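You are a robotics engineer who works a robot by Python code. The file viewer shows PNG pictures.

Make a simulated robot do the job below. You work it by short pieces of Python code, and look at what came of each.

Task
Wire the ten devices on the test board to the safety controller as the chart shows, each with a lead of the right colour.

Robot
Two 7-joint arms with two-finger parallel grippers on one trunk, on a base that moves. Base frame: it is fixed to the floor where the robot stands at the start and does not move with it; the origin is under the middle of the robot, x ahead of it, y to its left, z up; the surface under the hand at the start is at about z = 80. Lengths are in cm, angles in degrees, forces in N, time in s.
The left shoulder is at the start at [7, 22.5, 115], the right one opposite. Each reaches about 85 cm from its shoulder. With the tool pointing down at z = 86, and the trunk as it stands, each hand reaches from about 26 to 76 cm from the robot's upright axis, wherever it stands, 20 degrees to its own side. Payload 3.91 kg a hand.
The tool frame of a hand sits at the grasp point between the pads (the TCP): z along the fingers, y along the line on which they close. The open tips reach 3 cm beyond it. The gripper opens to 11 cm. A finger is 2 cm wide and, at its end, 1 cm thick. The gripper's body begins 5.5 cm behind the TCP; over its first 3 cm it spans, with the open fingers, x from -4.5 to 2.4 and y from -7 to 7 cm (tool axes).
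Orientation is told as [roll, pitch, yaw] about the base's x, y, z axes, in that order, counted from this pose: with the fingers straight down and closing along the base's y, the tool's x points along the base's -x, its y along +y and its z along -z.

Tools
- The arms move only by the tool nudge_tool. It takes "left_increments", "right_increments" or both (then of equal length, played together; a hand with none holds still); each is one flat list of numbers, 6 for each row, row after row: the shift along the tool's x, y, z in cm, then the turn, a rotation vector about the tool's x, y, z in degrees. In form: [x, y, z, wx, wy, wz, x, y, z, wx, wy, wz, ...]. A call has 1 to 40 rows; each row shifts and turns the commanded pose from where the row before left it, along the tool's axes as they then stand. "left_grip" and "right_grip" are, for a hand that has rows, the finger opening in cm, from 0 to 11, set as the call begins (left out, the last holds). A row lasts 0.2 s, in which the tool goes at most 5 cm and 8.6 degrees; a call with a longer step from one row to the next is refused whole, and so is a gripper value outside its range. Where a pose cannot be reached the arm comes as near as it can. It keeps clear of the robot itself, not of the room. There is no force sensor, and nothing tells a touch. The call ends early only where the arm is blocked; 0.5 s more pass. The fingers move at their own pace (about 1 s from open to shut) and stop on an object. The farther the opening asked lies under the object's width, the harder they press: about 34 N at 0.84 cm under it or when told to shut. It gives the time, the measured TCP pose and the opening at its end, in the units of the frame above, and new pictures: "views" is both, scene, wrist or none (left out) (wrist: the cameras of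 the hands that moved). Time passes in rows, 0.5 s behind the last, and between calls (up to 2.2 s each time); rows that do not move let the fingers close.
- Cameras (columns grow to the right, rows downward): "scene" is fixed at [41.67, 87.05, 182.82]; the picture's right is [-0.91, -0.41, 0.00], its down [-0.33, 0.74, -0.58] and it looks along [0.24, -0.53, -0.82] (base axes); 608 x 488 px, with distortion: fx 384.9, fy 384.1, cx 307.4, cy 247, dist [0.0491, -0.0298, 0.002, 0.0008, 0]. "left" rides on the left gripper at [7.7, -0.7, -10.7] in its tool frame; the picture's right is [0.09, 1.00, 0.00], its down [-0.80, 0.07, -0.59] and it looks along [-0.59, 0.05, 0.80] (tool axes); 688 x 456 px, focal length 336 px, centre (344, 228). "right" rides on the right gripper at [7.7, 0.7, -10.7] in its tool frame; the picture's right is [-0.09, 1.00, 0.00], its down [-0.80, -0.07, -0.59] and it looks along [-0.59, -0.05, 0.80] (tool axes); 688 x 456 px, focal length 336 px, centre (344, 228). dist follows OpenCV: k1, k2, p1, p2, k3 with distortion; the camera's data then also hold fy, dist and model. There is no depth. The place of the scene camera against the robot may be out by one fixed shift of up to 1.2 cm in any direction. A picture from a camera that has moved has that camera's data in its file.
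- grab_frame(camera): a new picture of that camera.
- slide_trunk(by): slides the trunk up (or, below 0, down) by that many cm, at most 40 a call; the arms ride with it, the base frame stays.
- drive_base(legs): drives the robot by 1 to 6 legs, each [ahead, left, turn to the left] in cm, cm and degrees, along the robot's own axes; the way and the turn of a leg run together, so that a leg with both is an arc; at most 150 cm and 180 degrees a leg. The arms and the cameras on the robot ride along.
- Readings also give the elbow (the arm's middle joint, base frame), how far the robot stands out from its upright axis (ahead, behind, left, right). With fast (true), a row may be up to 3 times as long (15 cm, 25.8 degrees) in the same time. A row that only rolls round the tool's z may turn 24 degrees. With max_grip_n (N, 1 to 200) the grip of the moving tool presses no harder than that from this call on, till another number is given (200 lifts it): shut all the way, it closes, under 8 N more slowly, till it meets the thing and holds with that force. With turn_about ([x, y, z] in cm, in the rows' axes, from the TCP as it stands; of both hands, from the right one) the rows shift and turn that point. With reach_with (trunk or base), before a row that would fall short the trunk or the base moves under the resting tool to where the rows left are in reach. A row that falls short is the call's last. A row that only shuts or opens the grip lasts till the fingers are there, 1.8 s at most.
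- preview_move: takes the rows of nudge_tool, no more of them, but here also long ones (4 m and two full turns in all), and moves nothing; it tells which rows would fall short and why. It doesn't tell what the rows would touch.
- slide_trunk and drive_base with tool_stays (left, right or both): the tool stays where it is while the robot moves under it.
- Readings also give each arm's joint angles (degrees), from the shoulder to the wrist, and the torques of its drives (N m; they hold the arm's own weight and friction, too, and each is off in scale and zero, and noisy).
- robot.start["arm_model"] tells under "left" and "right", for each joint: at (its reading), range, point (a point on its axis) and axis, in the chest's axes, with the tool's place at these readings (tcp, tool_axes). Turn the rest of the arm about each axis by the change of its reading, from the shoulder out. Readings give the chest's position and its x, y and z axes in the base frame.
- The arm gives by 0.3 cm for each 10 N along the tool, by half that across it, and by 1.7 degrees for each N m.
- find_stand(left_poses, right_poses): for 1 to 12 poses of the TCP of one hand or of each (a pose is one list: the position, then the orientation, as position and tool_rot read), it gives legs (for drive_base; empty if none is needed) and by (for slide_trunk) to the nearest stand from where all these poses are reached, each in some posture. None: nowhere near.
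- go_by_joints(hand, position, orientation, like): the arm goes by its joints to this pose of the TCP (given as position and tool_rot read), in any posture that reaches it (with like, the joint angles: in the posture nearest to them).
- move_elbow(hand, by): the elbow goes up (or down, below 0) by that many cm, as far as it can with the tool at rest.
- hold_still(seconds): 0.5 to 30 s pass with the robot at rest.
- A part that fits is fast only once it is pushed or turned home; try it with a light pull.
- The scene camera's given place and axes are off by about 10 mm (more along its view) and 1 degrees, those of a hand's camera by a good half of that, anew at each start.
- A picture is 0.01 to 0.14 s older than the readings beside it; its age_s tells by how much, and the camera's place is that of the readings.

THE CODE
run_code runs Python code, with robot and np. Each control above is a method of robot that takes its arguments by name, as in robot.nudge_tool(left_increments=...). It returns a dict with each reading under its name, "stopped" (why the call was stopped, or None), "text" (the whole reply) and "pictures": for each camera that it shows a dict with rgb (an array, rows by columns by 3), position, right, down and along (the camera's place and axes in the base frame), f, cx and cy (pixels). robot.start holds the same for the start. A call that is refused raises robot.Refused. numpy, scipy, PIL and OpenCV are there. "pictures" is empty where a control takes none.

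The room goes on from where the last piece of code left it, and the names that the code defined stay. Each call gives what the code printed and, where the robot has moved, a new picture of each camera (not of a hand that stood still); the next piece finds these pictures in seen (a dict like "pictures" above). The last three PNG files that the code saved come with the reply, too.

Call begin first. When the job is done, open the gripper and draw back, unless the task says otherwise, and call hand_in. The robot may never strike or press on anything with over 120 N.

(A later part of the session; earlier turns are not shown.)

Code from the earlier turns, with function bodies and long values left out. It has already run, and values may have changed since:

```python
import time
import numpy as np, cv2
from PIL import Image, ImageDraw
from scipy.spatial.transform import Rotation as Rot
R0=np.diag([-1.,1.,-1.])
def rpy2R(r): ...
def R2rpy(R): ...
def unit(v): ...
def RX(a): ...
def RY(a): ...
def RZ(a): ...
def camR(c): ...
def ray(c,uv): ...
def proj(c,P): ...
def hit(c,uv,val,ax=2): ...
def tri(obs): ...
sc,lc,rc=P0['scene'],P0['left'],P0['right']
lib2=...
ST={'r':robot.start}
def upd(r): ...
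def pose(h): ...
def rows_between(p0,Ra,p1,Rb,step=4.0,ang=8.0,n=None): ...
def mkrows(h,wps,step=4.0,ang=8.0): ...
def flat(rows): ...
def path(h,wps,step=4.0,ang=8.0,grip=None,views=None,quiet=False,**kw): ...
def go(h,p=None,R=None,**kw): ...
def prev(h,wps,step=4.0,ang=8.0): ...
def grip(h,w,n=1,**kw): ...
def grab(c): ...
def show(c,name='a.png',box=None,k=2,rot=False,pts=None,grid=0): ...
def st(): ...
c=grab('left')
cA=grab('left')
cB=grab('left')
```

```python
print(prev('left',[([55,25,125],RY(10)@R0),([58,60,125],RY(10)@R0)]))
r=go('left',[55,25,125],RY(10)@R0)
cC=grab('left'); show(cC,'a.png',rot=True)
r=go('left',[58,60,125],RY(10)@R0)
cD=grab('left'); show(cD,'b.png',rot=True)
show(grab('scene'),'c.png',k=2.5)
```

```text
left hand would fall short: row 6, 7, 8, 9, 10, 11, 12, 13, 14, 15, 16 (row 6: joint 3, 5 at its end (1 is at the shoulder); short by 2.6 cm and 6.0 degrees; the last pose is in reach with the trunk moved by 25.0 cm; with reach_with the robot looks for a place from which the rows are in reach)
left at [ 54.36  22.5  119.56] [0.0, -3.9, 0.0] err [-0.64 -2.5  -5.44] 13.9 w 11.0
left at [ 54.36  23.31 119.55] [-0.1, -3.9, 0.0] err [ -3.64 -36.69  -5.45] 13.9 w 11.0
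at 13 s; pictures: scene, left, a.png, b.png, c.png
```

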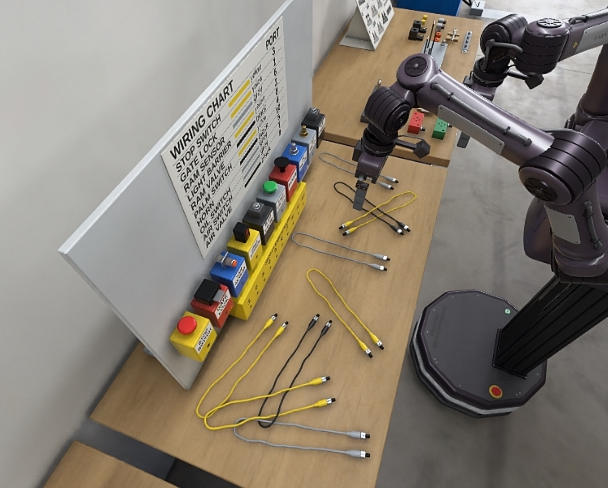

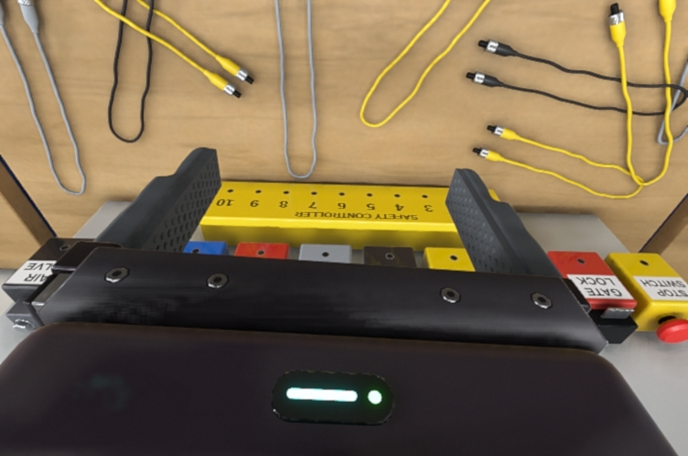

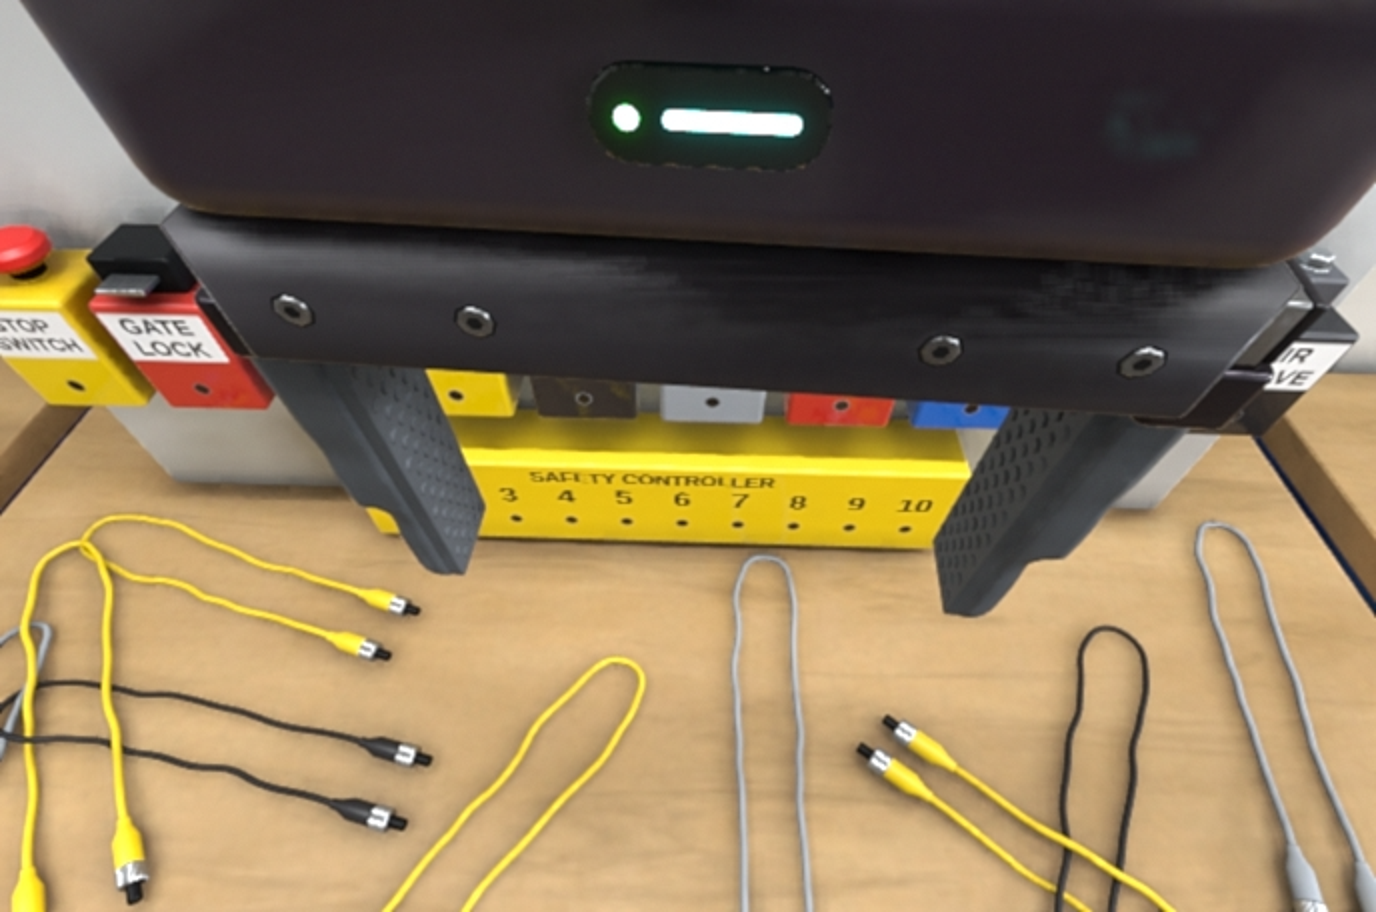

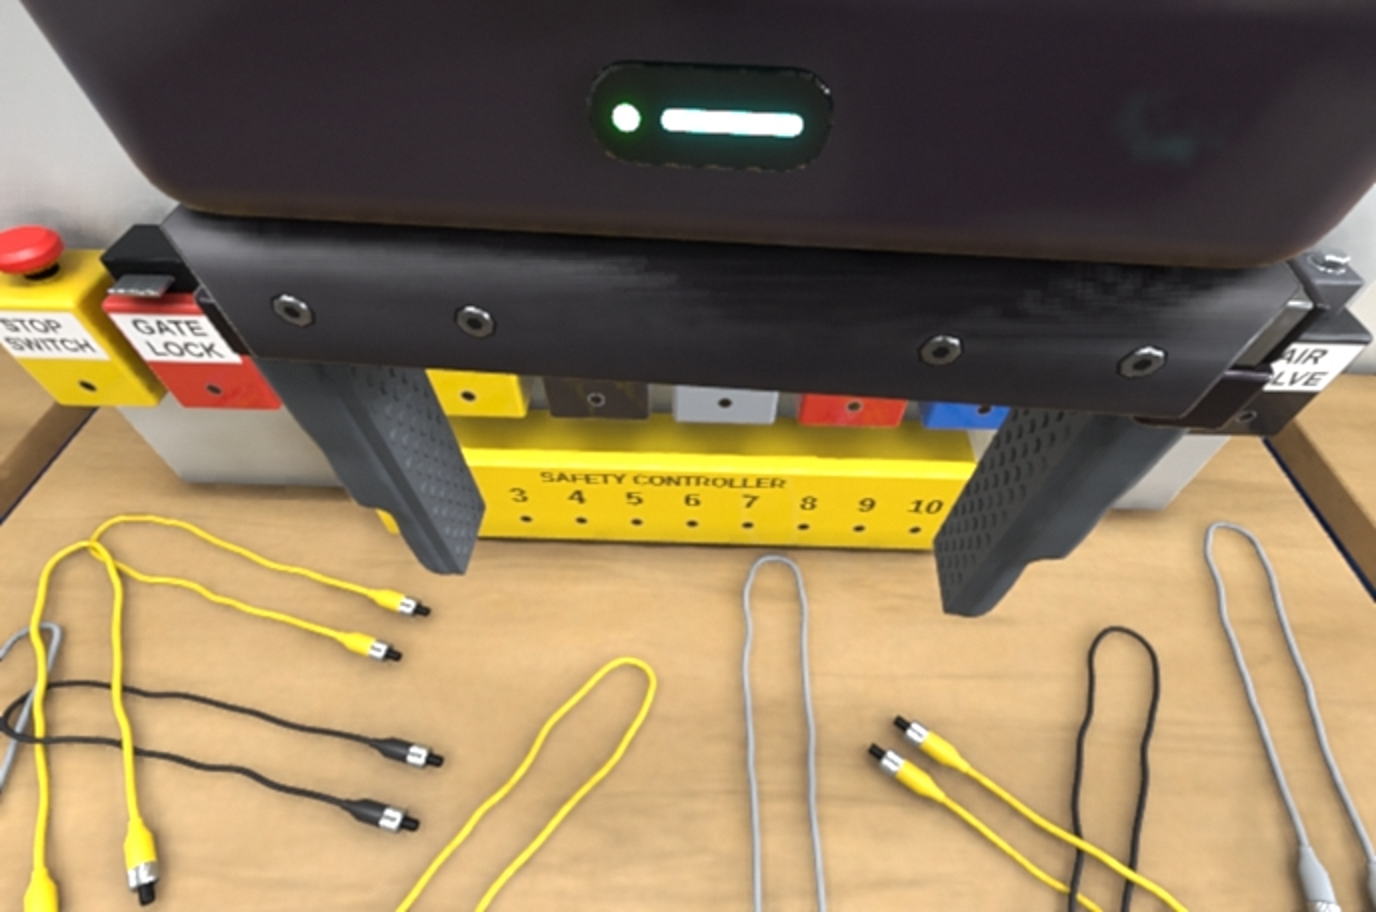

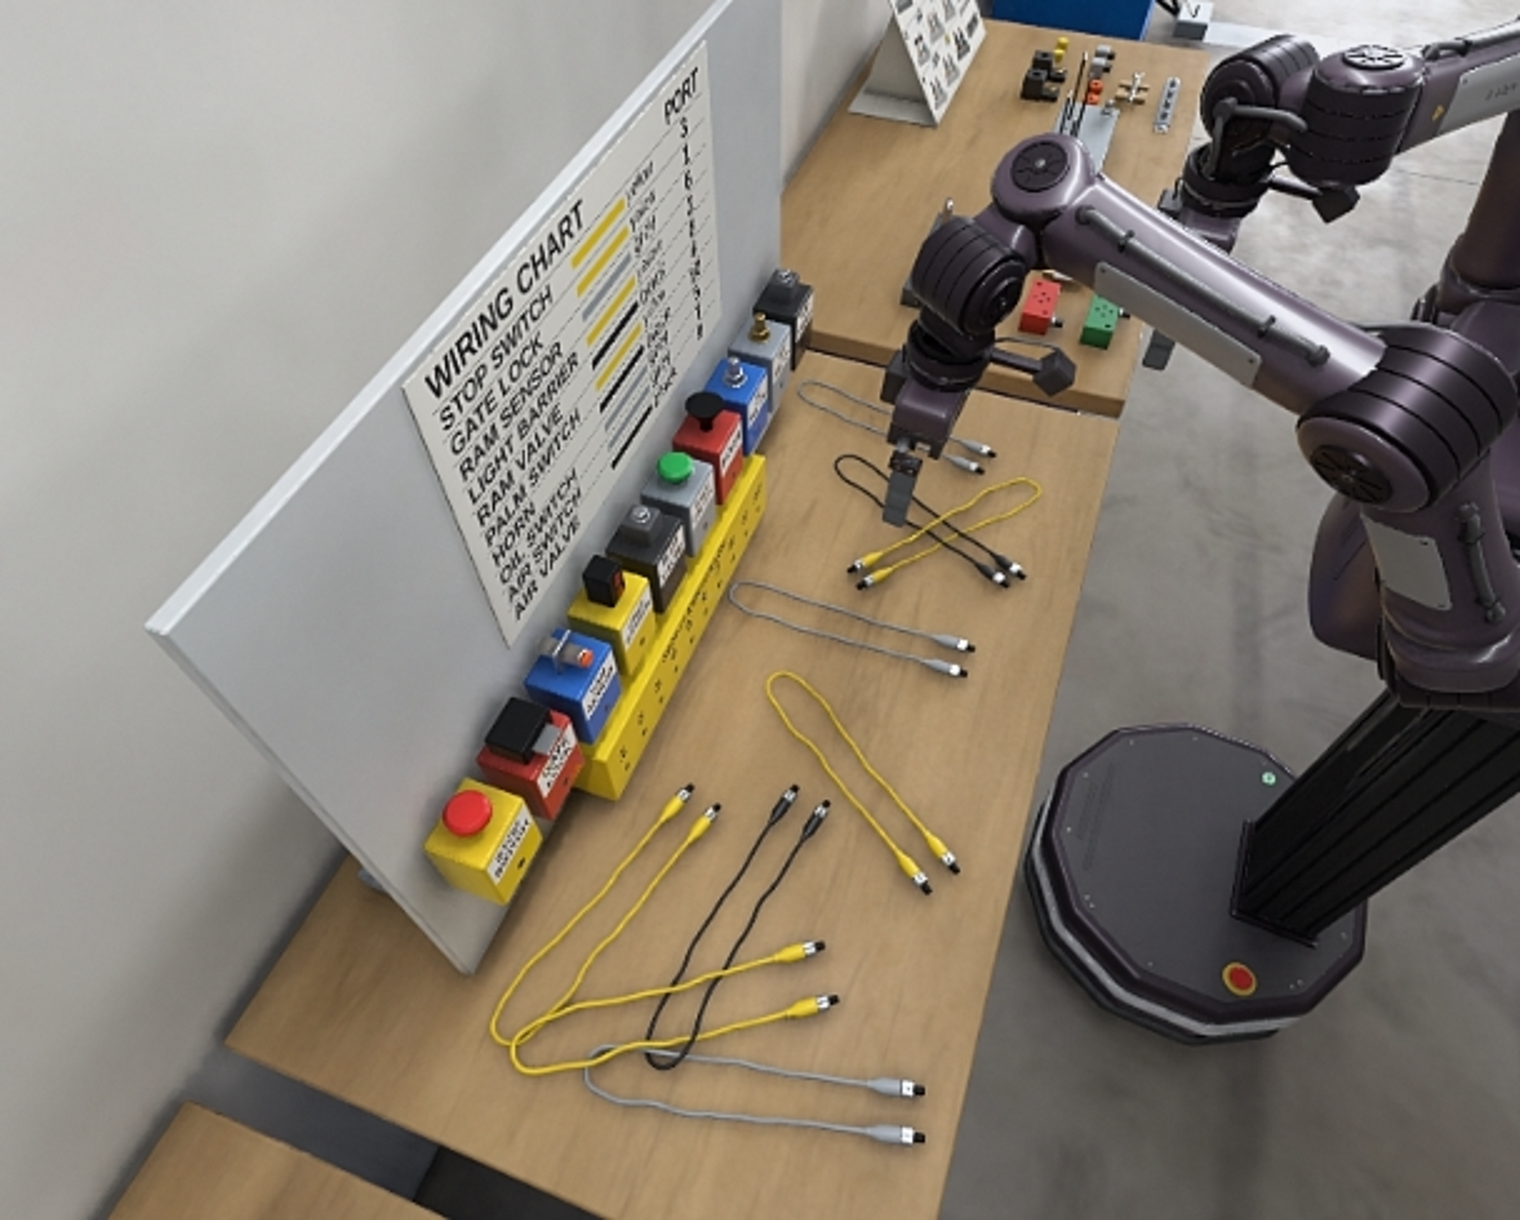

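```python
lib3 = r'''
from scipy.optimize import least_squares
AM=robot.start['arm_model']
def _m(h):
    a=AM[h]; ax=np.array(a['axis'],float); ax/=np.linalg.norm(ax,axis=1)[:,None]
    T=np.array(a['tool_axes'],float).T; u,_,vt=np.linalg.svd(T)
    return dict(at=np.array(a['at']),rng=np.array(a['range']),pt=np.array(a['point']),ax=ax,tcp=np.array(a['tcp']),T=u@vt)
MD={h:_m(h) for h in('left','right')}
def rod(a,t):
    K=np.array([[0,-a[2],a[1]],[a[2],0,-a[0]],[-a[1],a[0],0]]); return np.eye(3)+np.sin(t)*K+(1-np.cos(t))*K@K
def fkc(h,q,full=False):
    m=MD[h];R=np.eye(3);t=np.zeros(3);P=[];A=[]
    for i in range(7):
        P.append(R@m['pt'][i]+t);A.append(R@m['ax'][i])
        Ri=rod(m['ax'][i],np.radians(q[i]-m['at'][i])); t=t+R@(m['pt'][i]-Ri@m['pt'][i]); R=R@Ri
    if full: return R@m['tcp']+t,R@m['T'],np.array(P),np.array(A)
    return R@m['tcp']+t,R@m['T']
def chest():
    r=ST['r']; return np.array(r['chest position'],float),np.array(r['chest axes'],float).T
def ik1(h,p,R,q0,ch=None,it=80,marg=0):
    c,C=ch if ch is not None else chest()
    p=C.T@(np.array(p,float)-c);R=C.T@R;m=MD[h];lo=m['rng'][:,0]+marg;hi=m['rng'][:,1]-marg;q=np.clip(np.array(q0,float),lo,hi)
    for k in range(it):
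        a,B,P,A=fkc(h,q,True)
        e=np.r_[p-a,20*Rot.from_matrix(R@B.T).as_rotvec()]
        if np.linalg.norm(e)<0.02: break
        J=np.r_[np.cross(A,a-P).T,20*A.T]
        free=np.ones(7,bool)
        for _ in range(4):
            Jf=J*free; dq=np.degrees(Jf.T@np.linalg.solve(Jf@Jf.T+2*np.eye(6),e))
            bad=((q<=lo+1e-6)&(dq<0))|((q>=hi-1e-6)&(dq>0))
            if not bad.any(): break
            free&=~bad
        s=np.abs(dq).max()
        if s>20: dq*=20/s
        q=np.clip(q+dq,lo,hi)
    return q,np.linalg.norm(e)
def margin(h,q):
    m=MD[h]; return float(np.minimum(q-m['rng'][:,0],m['rng'][:,1]-q).min())
def iks(h,p,R,ch=None,n=30,marg=0,seed=0):
    g=np.random.default_rng(seed);m=MD[h];out=[]
    for i in range(n):
        q,e=ik1(h,p,R,g.uniform(m['rng'][:,0],m['rng'][:,1]),ch,marg=marg,it=50)
        if e<0.1: out.append(q)
    return sorted(out,key=lambda q:-margin(h,q))
def jq(h): return np.array(ST['r'][h+'_joint angles'],float)
def elb(h,q,ch=None):
    c,C=ch if ch is not None else chest(); return c+C@fkc(h,q,True)[2][3]
def TR(yaw,tilt): return RZ(yaw)@RY(-tilt)@R0
'''
open('lib3.py','w').write(lib3); exec(lib3)
c,C=chest()
for h in('left','right'):
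    a,B=fkc(h,jq(h)); print(c+C@a,R2rpy(C@B),pose(h)[0],ST['r'][h+'_tool_rot'])
st()
t=time.time()
for p,yaw in [([73,45,86],4),([73,25,86],4),([73,5,86],4),([73,60,99],4),([73,20,99],4),([42,44,82],200),([42,44,82],160),([48,20,82],180),([55,45,82],-90)]:
  for dz in (0,10,20):
    S=iks('left',p,TR(yaw,30),ch=(np.array([0,0,115+dz]),np.eye(3)),n=20,marg=5)
    print(p,yaw,dz,len(S),[ (np.round(q),) for q in S[:2]])
print(time.time()-t)
```

```text
[ 53.95  22.98 119.76] [ 0.04 -3.97 -0.1 ] [ 54.36  23.31 119.55] [-0.1, -3.9, 0.0]
[ 37.2    0.41 125.58] [-0.04  0.01  0.04] [ 37.63   0.83 125.51] [-0.1, 0.1, 0.1]
stopped None
time_s 13.4
left_position [54.36, 23.31, 119.55]
left_tool_rot [-0.1, -3.9, 0.0]
left_width 11.0
left_joint angles [150.5, 14.1, -146.0, 69.7, -84.9, 61.4, 119.5]
left_joint torques [14.45, -0.38, 3.66, -7.93, 0.12, -0.04, -0.03]
left_elbow [22.75, 28.59, 139.68]
left hand out of reach, approached as far as the arm can row 1 (row 1: joint 3, 5 at its end (1 is at the shoulder); short by 2.9 cm and 2.0 degrees)
right_position [37.63, 0.83, 125.51]
right_tool_rot [-0.1, 0.1, 0.1]
right_width 11.01
right_joint angles [168.7, -3.8, -125.1, 81.2, -83.9, 82.8, 150.8]
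right_joint torques [6.99, 7.85, 2.01, -6.94, 0.03, -0.03, -0.02]
right_elbow [14.09, -19.11, 143.89]
left joints allow a turn about the tool's z of [290.0, -50.0]
trunk travel left (down, up) [-64.5, 29.5]
robot x, y, heading [-0.01, 0.15, -0.1]
stands out [58.5, 26.5, 36.5, 28.6]
chest position [0.35, 0.04, 114.93]
[73, 45, 86] 4 0 7 [(array([ 52.,  19.,  16.,  44., -23., -68.,   3.]),), (array([ 78.,   6.,  69.,  27.,  56., -35., -99.]),)]
[73, 45, 86] 4 10 6 [(array([ 53.,  17.,  18.,  27., -11., -53., -11.]),), (array([  80.,   27., -140.,   24.,  -20.,   27.,  129.]),)]
[73, 45, 86] 4 20 0 []
[73, 25, 86] 4 0 6 [(array([ 78.,  30., -78.,  52., -59., -23., 106.]),), (array([ 43.,  -1.,   2.,  63.,  12., -76.,  -9.]),)]
[73, 25, 86] 4 10 7 [(array([ 72.,  24., -86.,  42., -46., -17., 104.]),), (array([ 71.,  25., -85.,  42., -46., -18., 103.]),)]
[73, 25, 86] 4 20 7 [(array([ 50.,  -2.,  15.,  20.,  12., -38., -17.]),), (array([  67.,    4., -138.,   12.,  -23.,   17.,  139.]),)]
[73, 5, 86] 4 0 4 [(array([  96.,   -4., -128.,   42.,  -50.,    6.,  150.]),), (array([ 50., -16., -15.,  48.,  34., -70.,  -8.]),)]
[73, 5, 86] 4 10 5 [(array([  80.,  -10., -130.,   23.,  -43.,    6.,  144.]),), (array([ 49., -18.,  -9.,  34.,  26., -53.,  -4.]),)]
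[73, 5, 86] 4 20 0 []
[73, 60, 99] 4 0 0 []
[73, 60, 99] 4 10 0 []
[73, 60, 99] 4 20 0 []
[73, 20, 99] 4 0 2 [(array([ 53.,  -1.,  -7.,  68.,  15., -91.,  -5.]),), (array([ 116.,   18., -133.,   61.,  -50.,   15.,  144.]),)]
[73, 20, 99] 4 10 4 [(array([ 45.,  -3.,  -5.,  65.,  18., -80.,  -9.]),), (array([ 106.,   18., -134.,   60.,  -43.,    8.,  146.]),)]
[73, 20, 99] 4 20 6 [(array([ 61.,  20., -52.,  46., -49., -42.,  85.]),), (array([ 76.,  21., -88.,  46., -50., -19., 111.]),)]
[42, 44, 82] 200 0 2 [(array([107.,  14., 141.,  72.,  58.,  59.,  31.]),), (array([108.,  14., 142.,  72.,  55.,  60.,  29.]),)]
[42, 44, 82] 200 10 3 [(array([  82.,   39., -134.,   45.,  -79.,   42.,  -69.]),), (array([ 87.,  17., 142.,  53.,  66.,  51.,  42.]),)]
[42, 44, 82] 200 20 3 [(array([  27.,   17.,   28.,   42.,  -25., -104., -167.]),), (array([  27.,   17.,   28.,   41.,  -25., -104., -167.]),)]
[42, 44, 82] 160 0 6 [(array([ 95., -10., 117.,  78.,  67.,  40.,   2.]),), (array([ 95., -10., 117.,  78.,  67.,  40.,   2.]),)]
[42, 44, 82] 160 10 7 [(array([ 85.,  -4., 124.,  66.,  58.,  38.,   5.]),), (array([ 84.,  -5., 122.,  66.,  61.,  37.,   7.]),)]
[42, 44, 82] 160 20 9 [(array([ 70.,   6., 131.,  42.,  55.,  42.,  13.]),), (array([ 70.,   6., 132.,  43.,  55.,  42.,  13.]),)]
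[48, 20, 82] 180 0 3 [(array([102., -18., 141.,  65.,  78.,  50.,  56.]),), (array([102., -18., 141.,  64.,  78.,  50.,  57.]),)]
[48, 20, 82] 180 10 2 [(array([ 86., -13., 141.,  49.,  72.,  48.,  58.]),), (array([ 86., -13., 142.,  49.,  72.,  48.,  57.]),)]
[48, 20, 82] 180 20 3 [(array([  38.,    1.,    9.,   29.,  -50., -101., -135.]),), (array([ 51.,  -8.,   2.,   7.,  61., -86., 127.]),)]
[55, 45, 82] -90 0 4 [(array([  86.,   38., -128.,   24.,  -75.,   65.,  -12.]),), (array([  86.,   38., -128.,   24.,  -75.,   65.,  -12.]),)]
[55, 45, 82] -90 10 6 [(array([  48.,   17.,   40.,   32.,   28.,  -99., -154.]),), (array([  71.,   33., -132.,   15.,  -47.,   72.,    8.]),)]
[55, 45, 82] -90 20 0 []
5.421651840209961
at 13 s; pictures: none, as the robot has not moved
```

```python
def gbj(h,p,R,like=None):
    a=dict(hand=h,position=[float(x) for x in p],orientation=[float(x) for x in R2rpy(R)])
    if like is not None: a['like']=[float(x) for x in like]
    r=upd(robot.go_by_joints(**a)); print(h,'gbj',pose(h)[0],r[h+'_tool_rot'],jq(h),'elbow',r[h+'_elbow']); return r
for h,p,R in [('left',[48,40,115],TR(30,45)),('right',[45,-30,120],TR(-40,50))]:
    S=iks(h,p,R,n=30,marg=5)
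    for q in S[:5]: print(h,np.round(q),elb(h,q))
```

```text
left [  3. 126.  20. 121. -72.  -1. 163.] [  7.89  46.29 133.08]
left [  5. 128.  17. 122. -70.   0. 164.] [  7.39  45.53 134.06]
left [  5. 129.  16. 122. -69.   1. 164.] [  7.29  45.35 134.27]
left [ -1. 120.  27. 120. -78.  -4. 162.] [  9.08  47.72 130.91]
at 13 s; pictures: none, as the robot has not moved
```

```python
upd(robot.slide_trunk(by=15))
for h,p,R in [('left',[52,35,108],TR(20,45)),('right',[52,-32,110],TR(-20,60))]:
    S=iks(h,p,R,n=40,marg=5)
    for q in S[:8]: print(h,np.round(q),elb(h,q))
```

```text
left [  5.   5.  20. 124. -35. -85.  37.] [ 11.75  25.95 100.5 ]
left [  4.   6.  19. 125. -30. -85.  33.] [ 11.35  26.11 100.46]
left [-39. 117.  26. 123. -48. -34. 156.] [ 17.62  48.81 139.99]
left [-36. 120.  22. 124. -46. -33. 158.] [ 17.99  48.06 141.44]
left [ 126.   72. -134.  123.  -56.  -37.  150.] [ 16.53  50.57 134.99]
left [-55. 107.  46. 123. -56. -37. 150.] [ 16.52  50.58 134.95]
left [ 30.  67. -24. 120. -76. -50. 135.] [ 14.91  49.82 120.32]
left [ 14.   2.  28. 120. -77. -88.  68.] [ 16.26  24.57 101.41]
right [ 52.  77. -60. 129. -50. -63. 133.] [ 14.53 -51.43 125.56]
right [ 45.  76. -52. 129. -49. -64. 130.] [ 14.18 -51.37 124.66]
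right [ 43.  76. -50. 130. -49. -64. 130.] [ 14.07 -51.35 124.42]
right [ 112.   74. -123.  130.  -49.  -59.  147.] [ 17.06 -50.89 132.65]
right [ 119.   71. -131.  130.  -49.  -58.  151.] [ 17.69 -50.47 134.25]
right [ 21.  72. -27. 130. -46. -66. 120.] [ 12.61 -50.76 120.9 ]
right [  8.  65. -13. 130. -41. -68. 107.] [ 10.93 -49.52 117.09]
right [ -3.  20.  -8. 130.  40. -68.  -5.] [  7.51 -32.8  101.69]
at 16 s; pictures: scene, right, left
```

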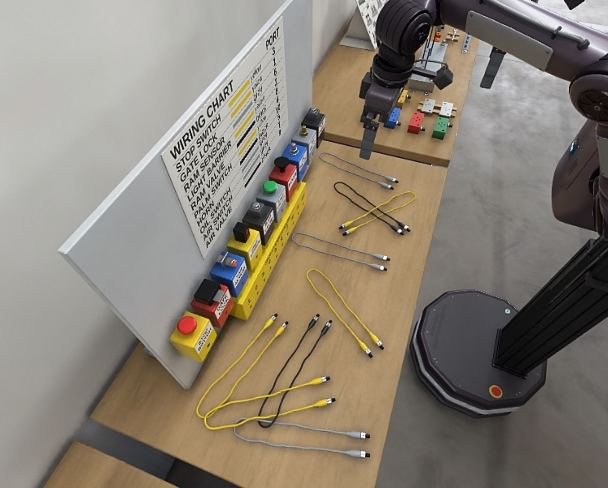

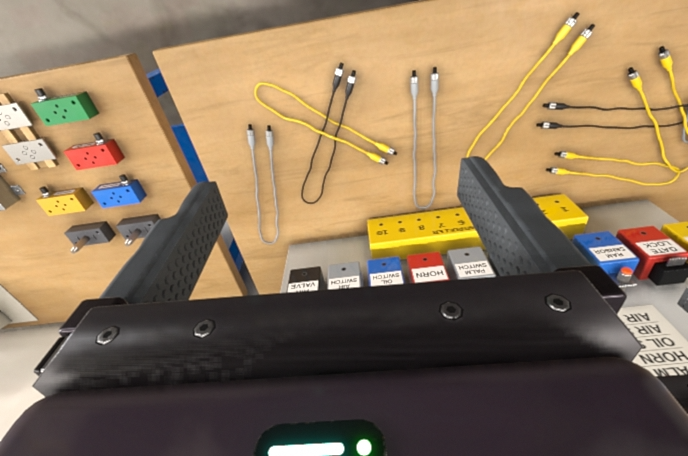

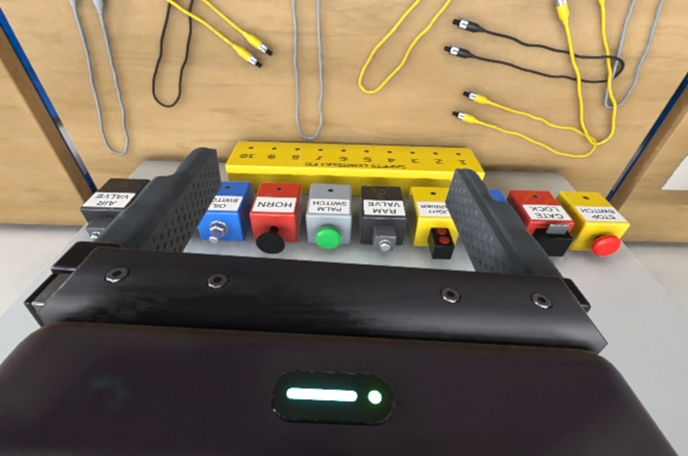

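```python
gbj('right',[52,-32,116],TR(-20,55),like=[52,77,-60,129,-50,-63,133])
gbj('left',[50,35,112],TR(20,35),like=[40,70,-40,120,-70,-50,135])
def both(name):
    a=grab('left');b=grab('right')
    I=Image.new('RGB',(1376,300)); 
    I.paste(show(a,None,box=(0,0,688,300),k=1,rot=True),(0,0)); I.paste(show(b,None,box=(0,0,688,300),k=1,rot=True),(688,0))
    if name: I.save(name)
    return I,a,b
ims=[both(None)[0]]
for i in range(2):
    r=upd(robot.drive_base(legs=[[0,0,45]])); print(r['robot x, y, heading']); ims.append(both(None)[0])
def stack(ims,name):
    I=Image.new('RGB',(max(i.width for i in ims),sum(i.height for i in ims)));y=0
    for i in ims: I.paste(i,(0,y));y+=i.height
    I.save(name)
stack(ims,'a.png')
```

```text
right gbj [ 51.76 -32.1  116.03] [-0.1, -54.7, -19.8] [ 75.1  71.2 -63.8 128.5 -84.6 -49.  158.1] elbow [18.06, -50.21, 128.11]
left gbj [ 49.92  34.89 111.9 ] [0.1, -35.1, 19.9] [-21.5 127.1  15.3 124.6 -50.8 -11.9 163.3] elbow [15.44, 46.2, 146.69]
[0.31, -0.15, 44.8]
[0.01, 0.11, 89.5]
at 32 s; pictures: scene, right, left, a.png
```

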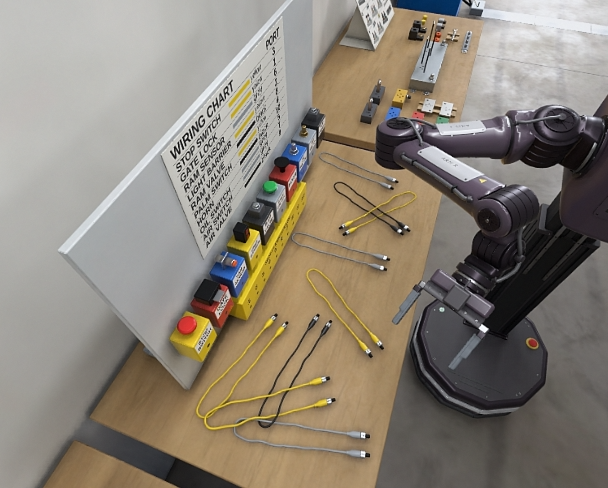

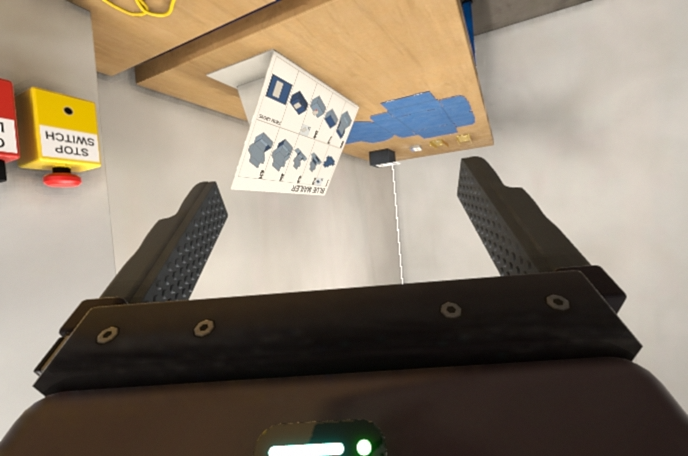

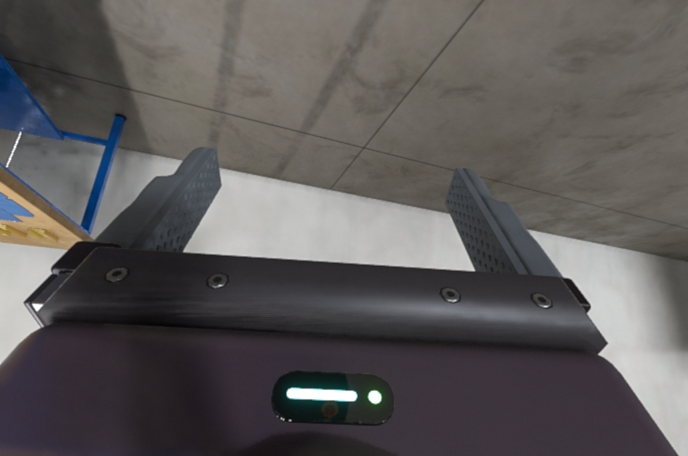

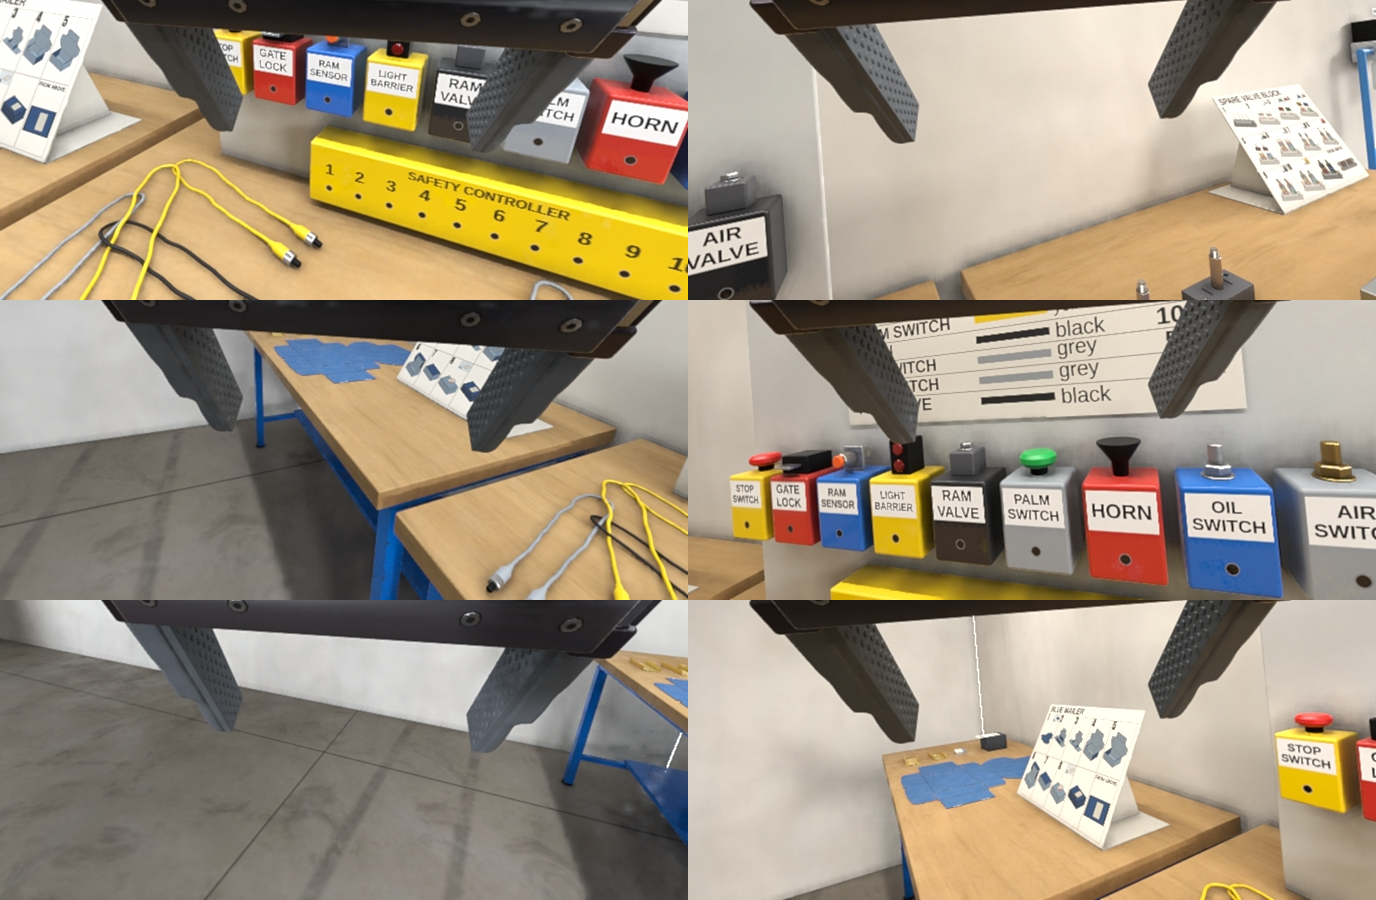

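```python
ims=[]
for i in range(4):
    r=upd(robot.drive_base(legs=[[0,0,55]])); print(r['robot x, y, heading']); ims.append(both(None)[0])
stack(ims,'a.png')
```

```text
[-0.19, -0.12, 144.6]
[0.16, 0.15, -160.8]
[-0.18, -0.13, -105.7]
[0.04, 0.06, -51.2]
at 43 s; pictures: scene, right, left, a.png
```

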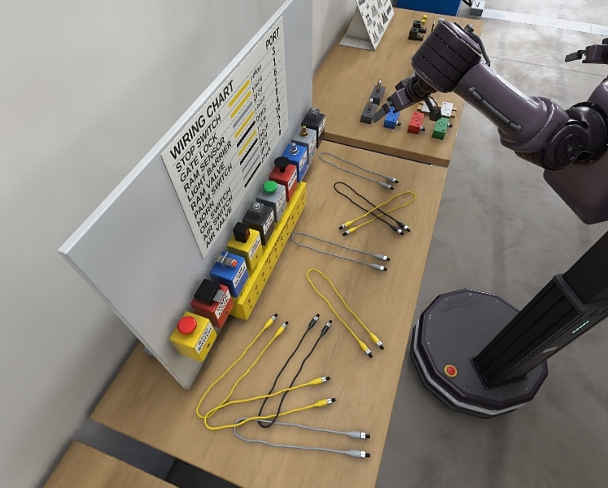

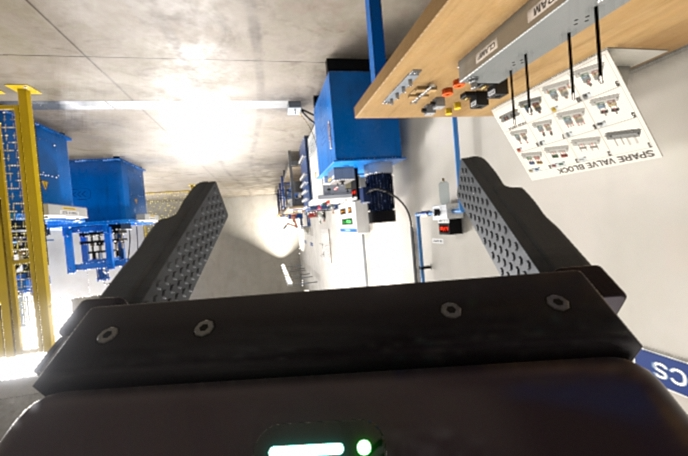

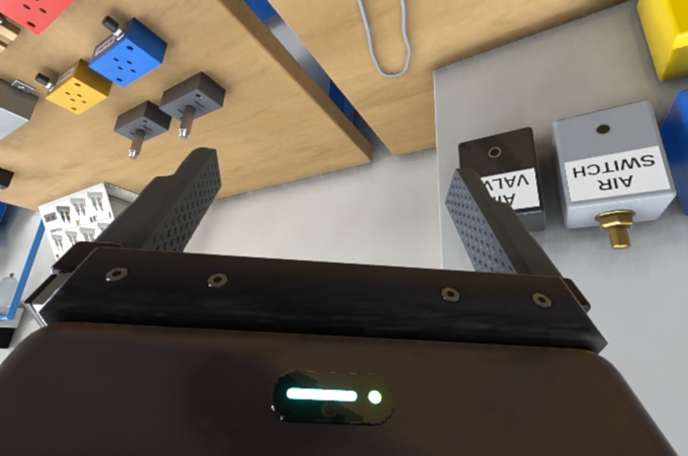

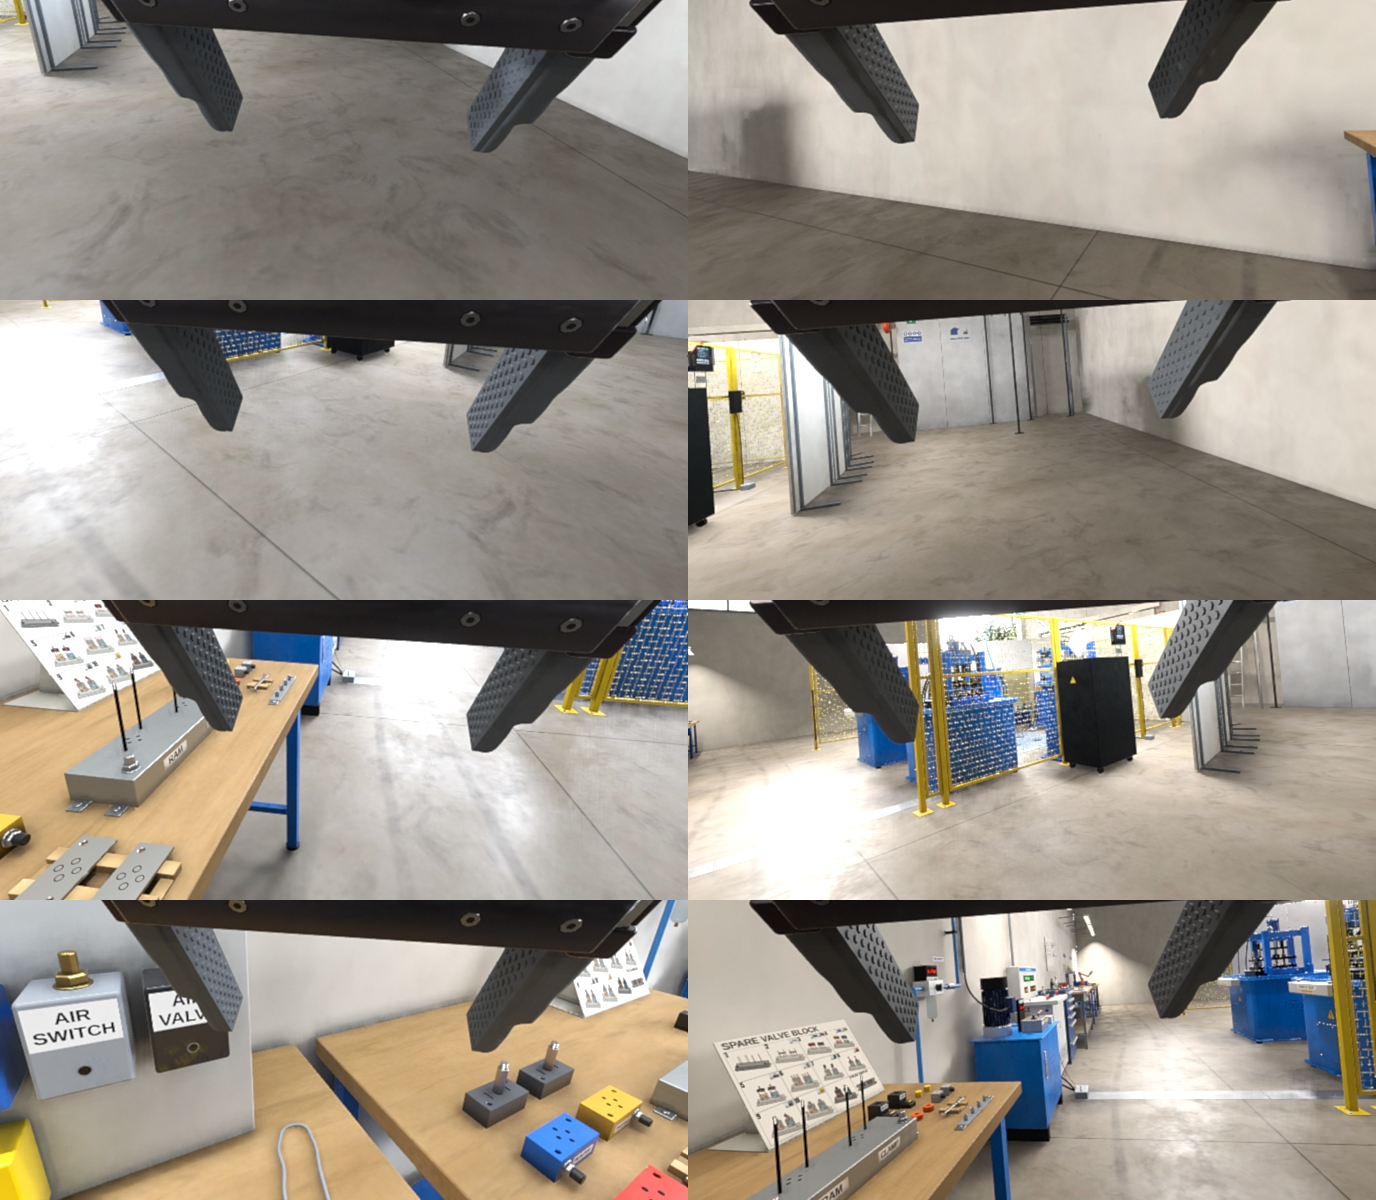

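```python
r=upd(robot.drive_base(legs=[[0,0,55],[-85,25,0]])); print(r['robot x, y, heading'])
ims=[both(None)[0]]
upd(robot.slide_trunk(by=-40)); ims.append(both(None)[0])
upd(robot.slide_trunk(by=-15)); I,a,b=both(None); ims.append(I)
stack(ims,'a.png'); st()
```

```text
[-85.34, 19.43, 4.0]
stopped None
time_s 58.8
left_position [-38.33, 57.52, 57.15]
left_tool_rot [0.0, -35.0, 23.8]
left_width 11.0
left_joint angles [-21.7, 127.2, 15.5, 124.4, -50.8, -11.7, 163.3]
left_joint torques [9.54, 7.93, 7.71, -4.22, 0.36, -0.61, 0.03]
left_elbow [-73.04, 66.3, 91.93]
right_position [-31.7, -9.16, 61.15]
right_tool_rot [-0.1, -54.7, -16.1]
right_width 11.01
right_joint angles [74.8, 70.9, -63.4, 127.9, -84.4, -49.1, 157.6]
right_joint torques [8.47, 2.41, 9.29, -0.3, 0.7, -0.86, -0.06]
right_elbow [-63.87, -29.42, 73.09]
trunk travel left (down, up) [-24.6, 69.4]
robot x, y, heading [-85.35, 19.43, 4.0]
stands out [57.0, 26.5, 54.2, 57.5]
chest position [-85.39, 19.29, 75.18]
at 59 s; pictures: scene, right, left, a.png
```

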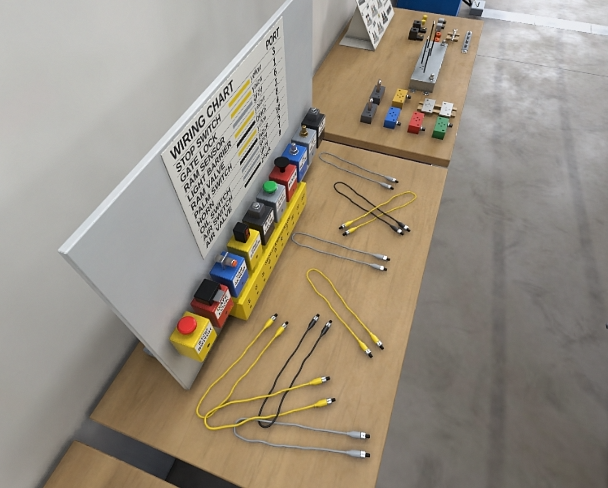

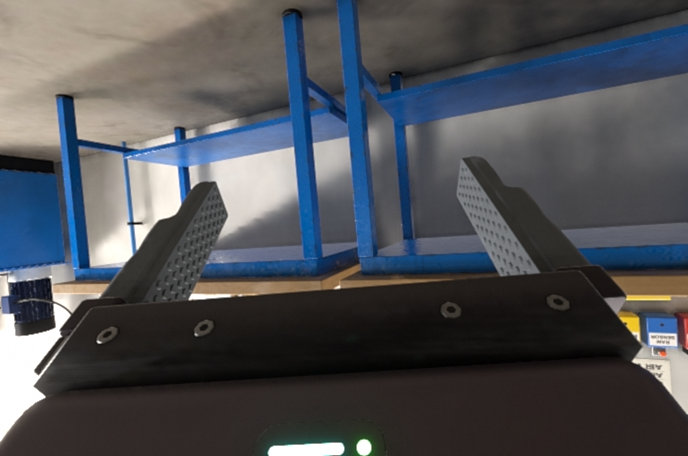

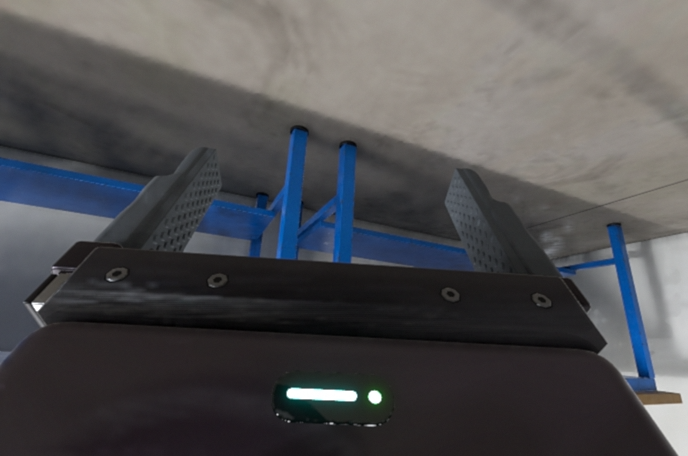

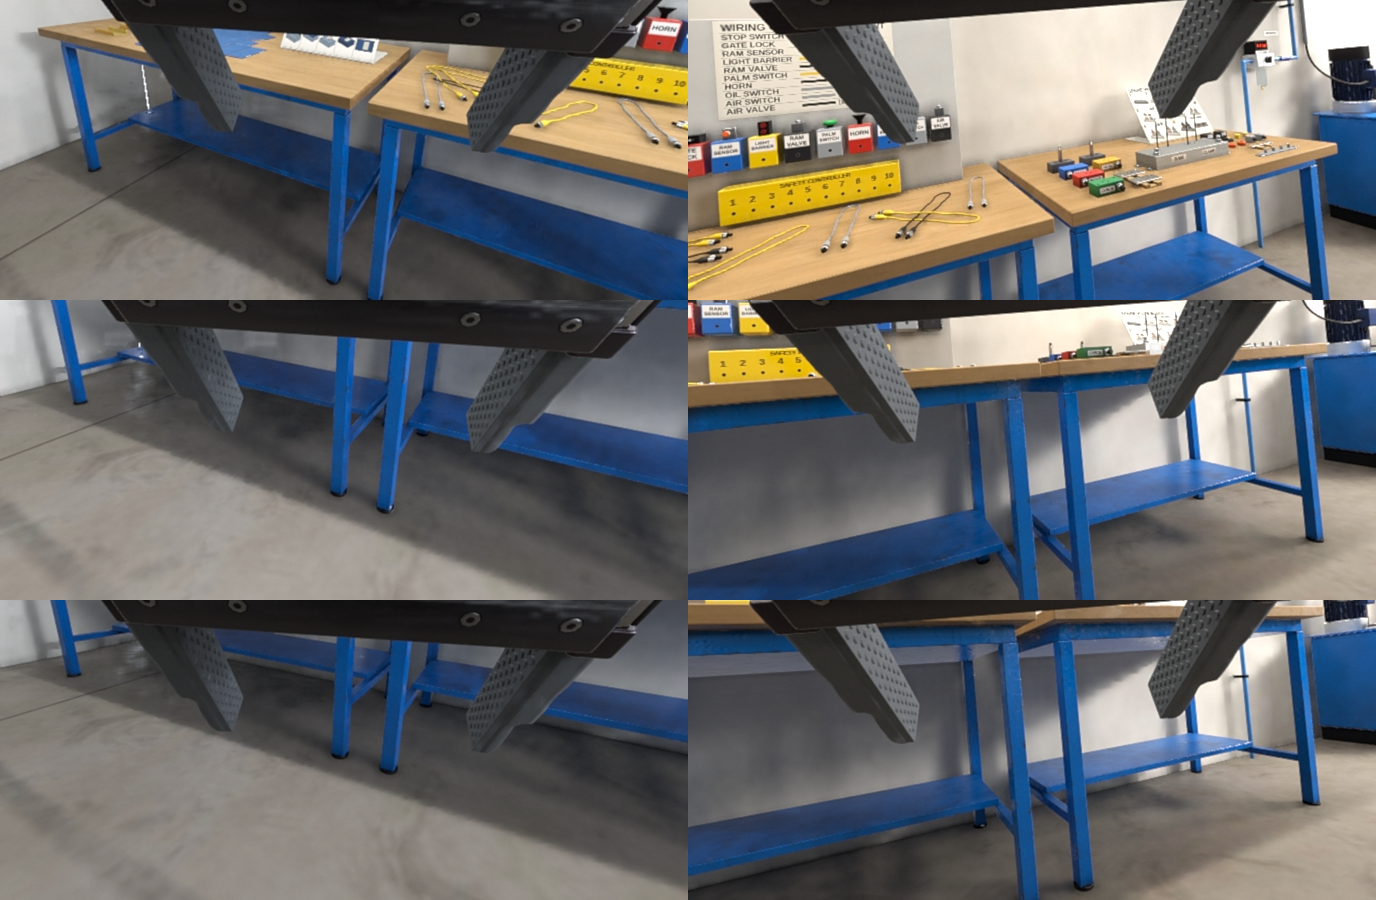

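```python
upd(robot.slide_trunk(by=40)); upd(robot.slide_trunk(by=15))
def base():
    return np.array(ST['r']['robot x, y, heading'],float)
def drive_to(x,y,hd,**kw):
    b=base(); d=RZ(-b[2])@np.array([x-b[0],y-b[1],0]); dh=(hd-b[2]+180)%360-180
    legs=[]
    if np.linalg.norm(d)>0.3: legs.append([float(d[0]),float(d[1]),0])
    if abs(dh)>0.5: legs.append([0,0,float(dh)])
    if legs: upd(robot.drive_base(legs=legs,**kw))
    print('base',base())
drive_to(6,-25,50)
print('board corners',hit(sc,(187,388),79.6),hit(sc,(60,250),74,1))
p=[93,-29,104];R=TR(85,35)
S=iks('right',p,R,n=40,marg=3)
for q in S[:8]: print(np.round(q),elb('right',q))
print(pose('right')[0]); print(prev('right',[([70,-32,110],TR(50,45)),(p,R)]))
```

```text
base [  5.   -25.84  49.3 ]
board corners [81.79 73.86 79.6 ] [ 82.11  74.   142.09]
[  84.   55. -137.   10.  -14.   77.   73.] [ 56.88 -37.23 126.26]
[ 69.  50.  51.   8. -14. -86. -82.] [ 56.55 -37.91 124.46]
[  82.   54. -136.    7.  -14.   78.   73.] [ 56.84 -36.78 125.76]
[  82.   54. -136.    7.  -14.   78.   73.] [ 56.84 -36.76 125.74]
[  78.   56. -138.    7.   15.   79.   99.] [ 56.58 -38.09 124.7 ]
[  74.   49.   49.    7.   15.  -85. -107.] [ 56.84 -36.75 125.73]
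[  74.   49.   49.    7.   15.  -85. -107.] [ 56.84 -36.76 125.74]
[  74.   49.   49.    7.   14.  -85. -107.] [ 56.84 -36.76 125.74]
[ 63.26  -7.29 116.06]
every row is in reach
at 75 s; pictures: scene, right, left
```

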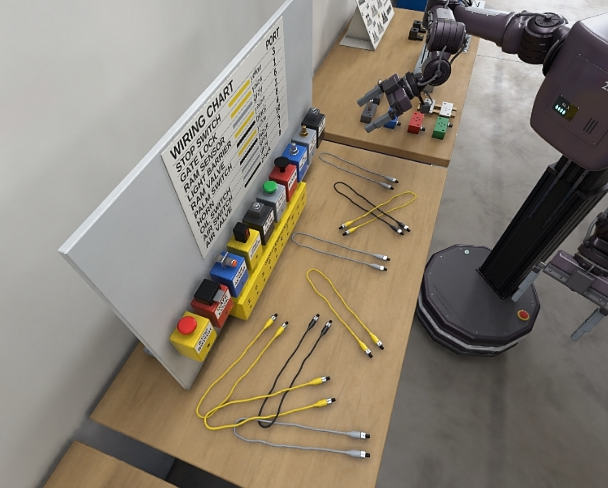

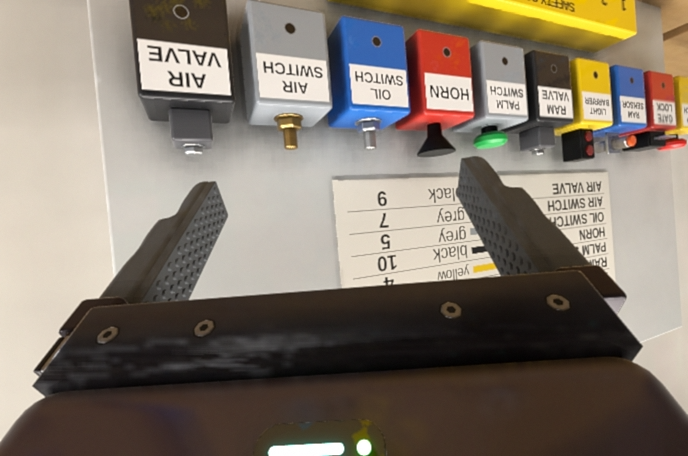

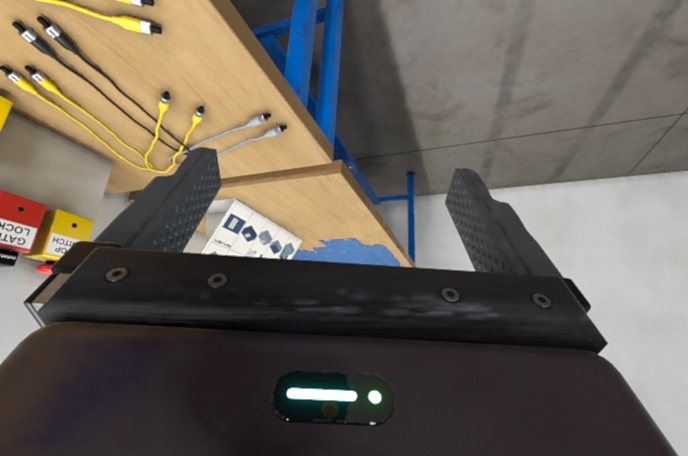

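```python
e=hit(cB,(108,81),79.6); print('edge',e,'table corner',hit(cB,(88,126),79.6))
assert e[1]>-21
r=path('right',[([68,-32,110],TR(50,45)),([82,-33,106],TR(72,38))])
c=grab('right'); show(c,'a.png',rot=True)
```

```text
edge [ 86.51 -18.4   79.6 ] table corner [103.9  -32.65  79.6 ]
right at [ 82.09 -32.96 105.93] [0.0, -38.1, 71.9] err [ 0.09  0.04 -0.07] 0.1 w 11.01
at 78 s; pictures: scene, right, a.png
```

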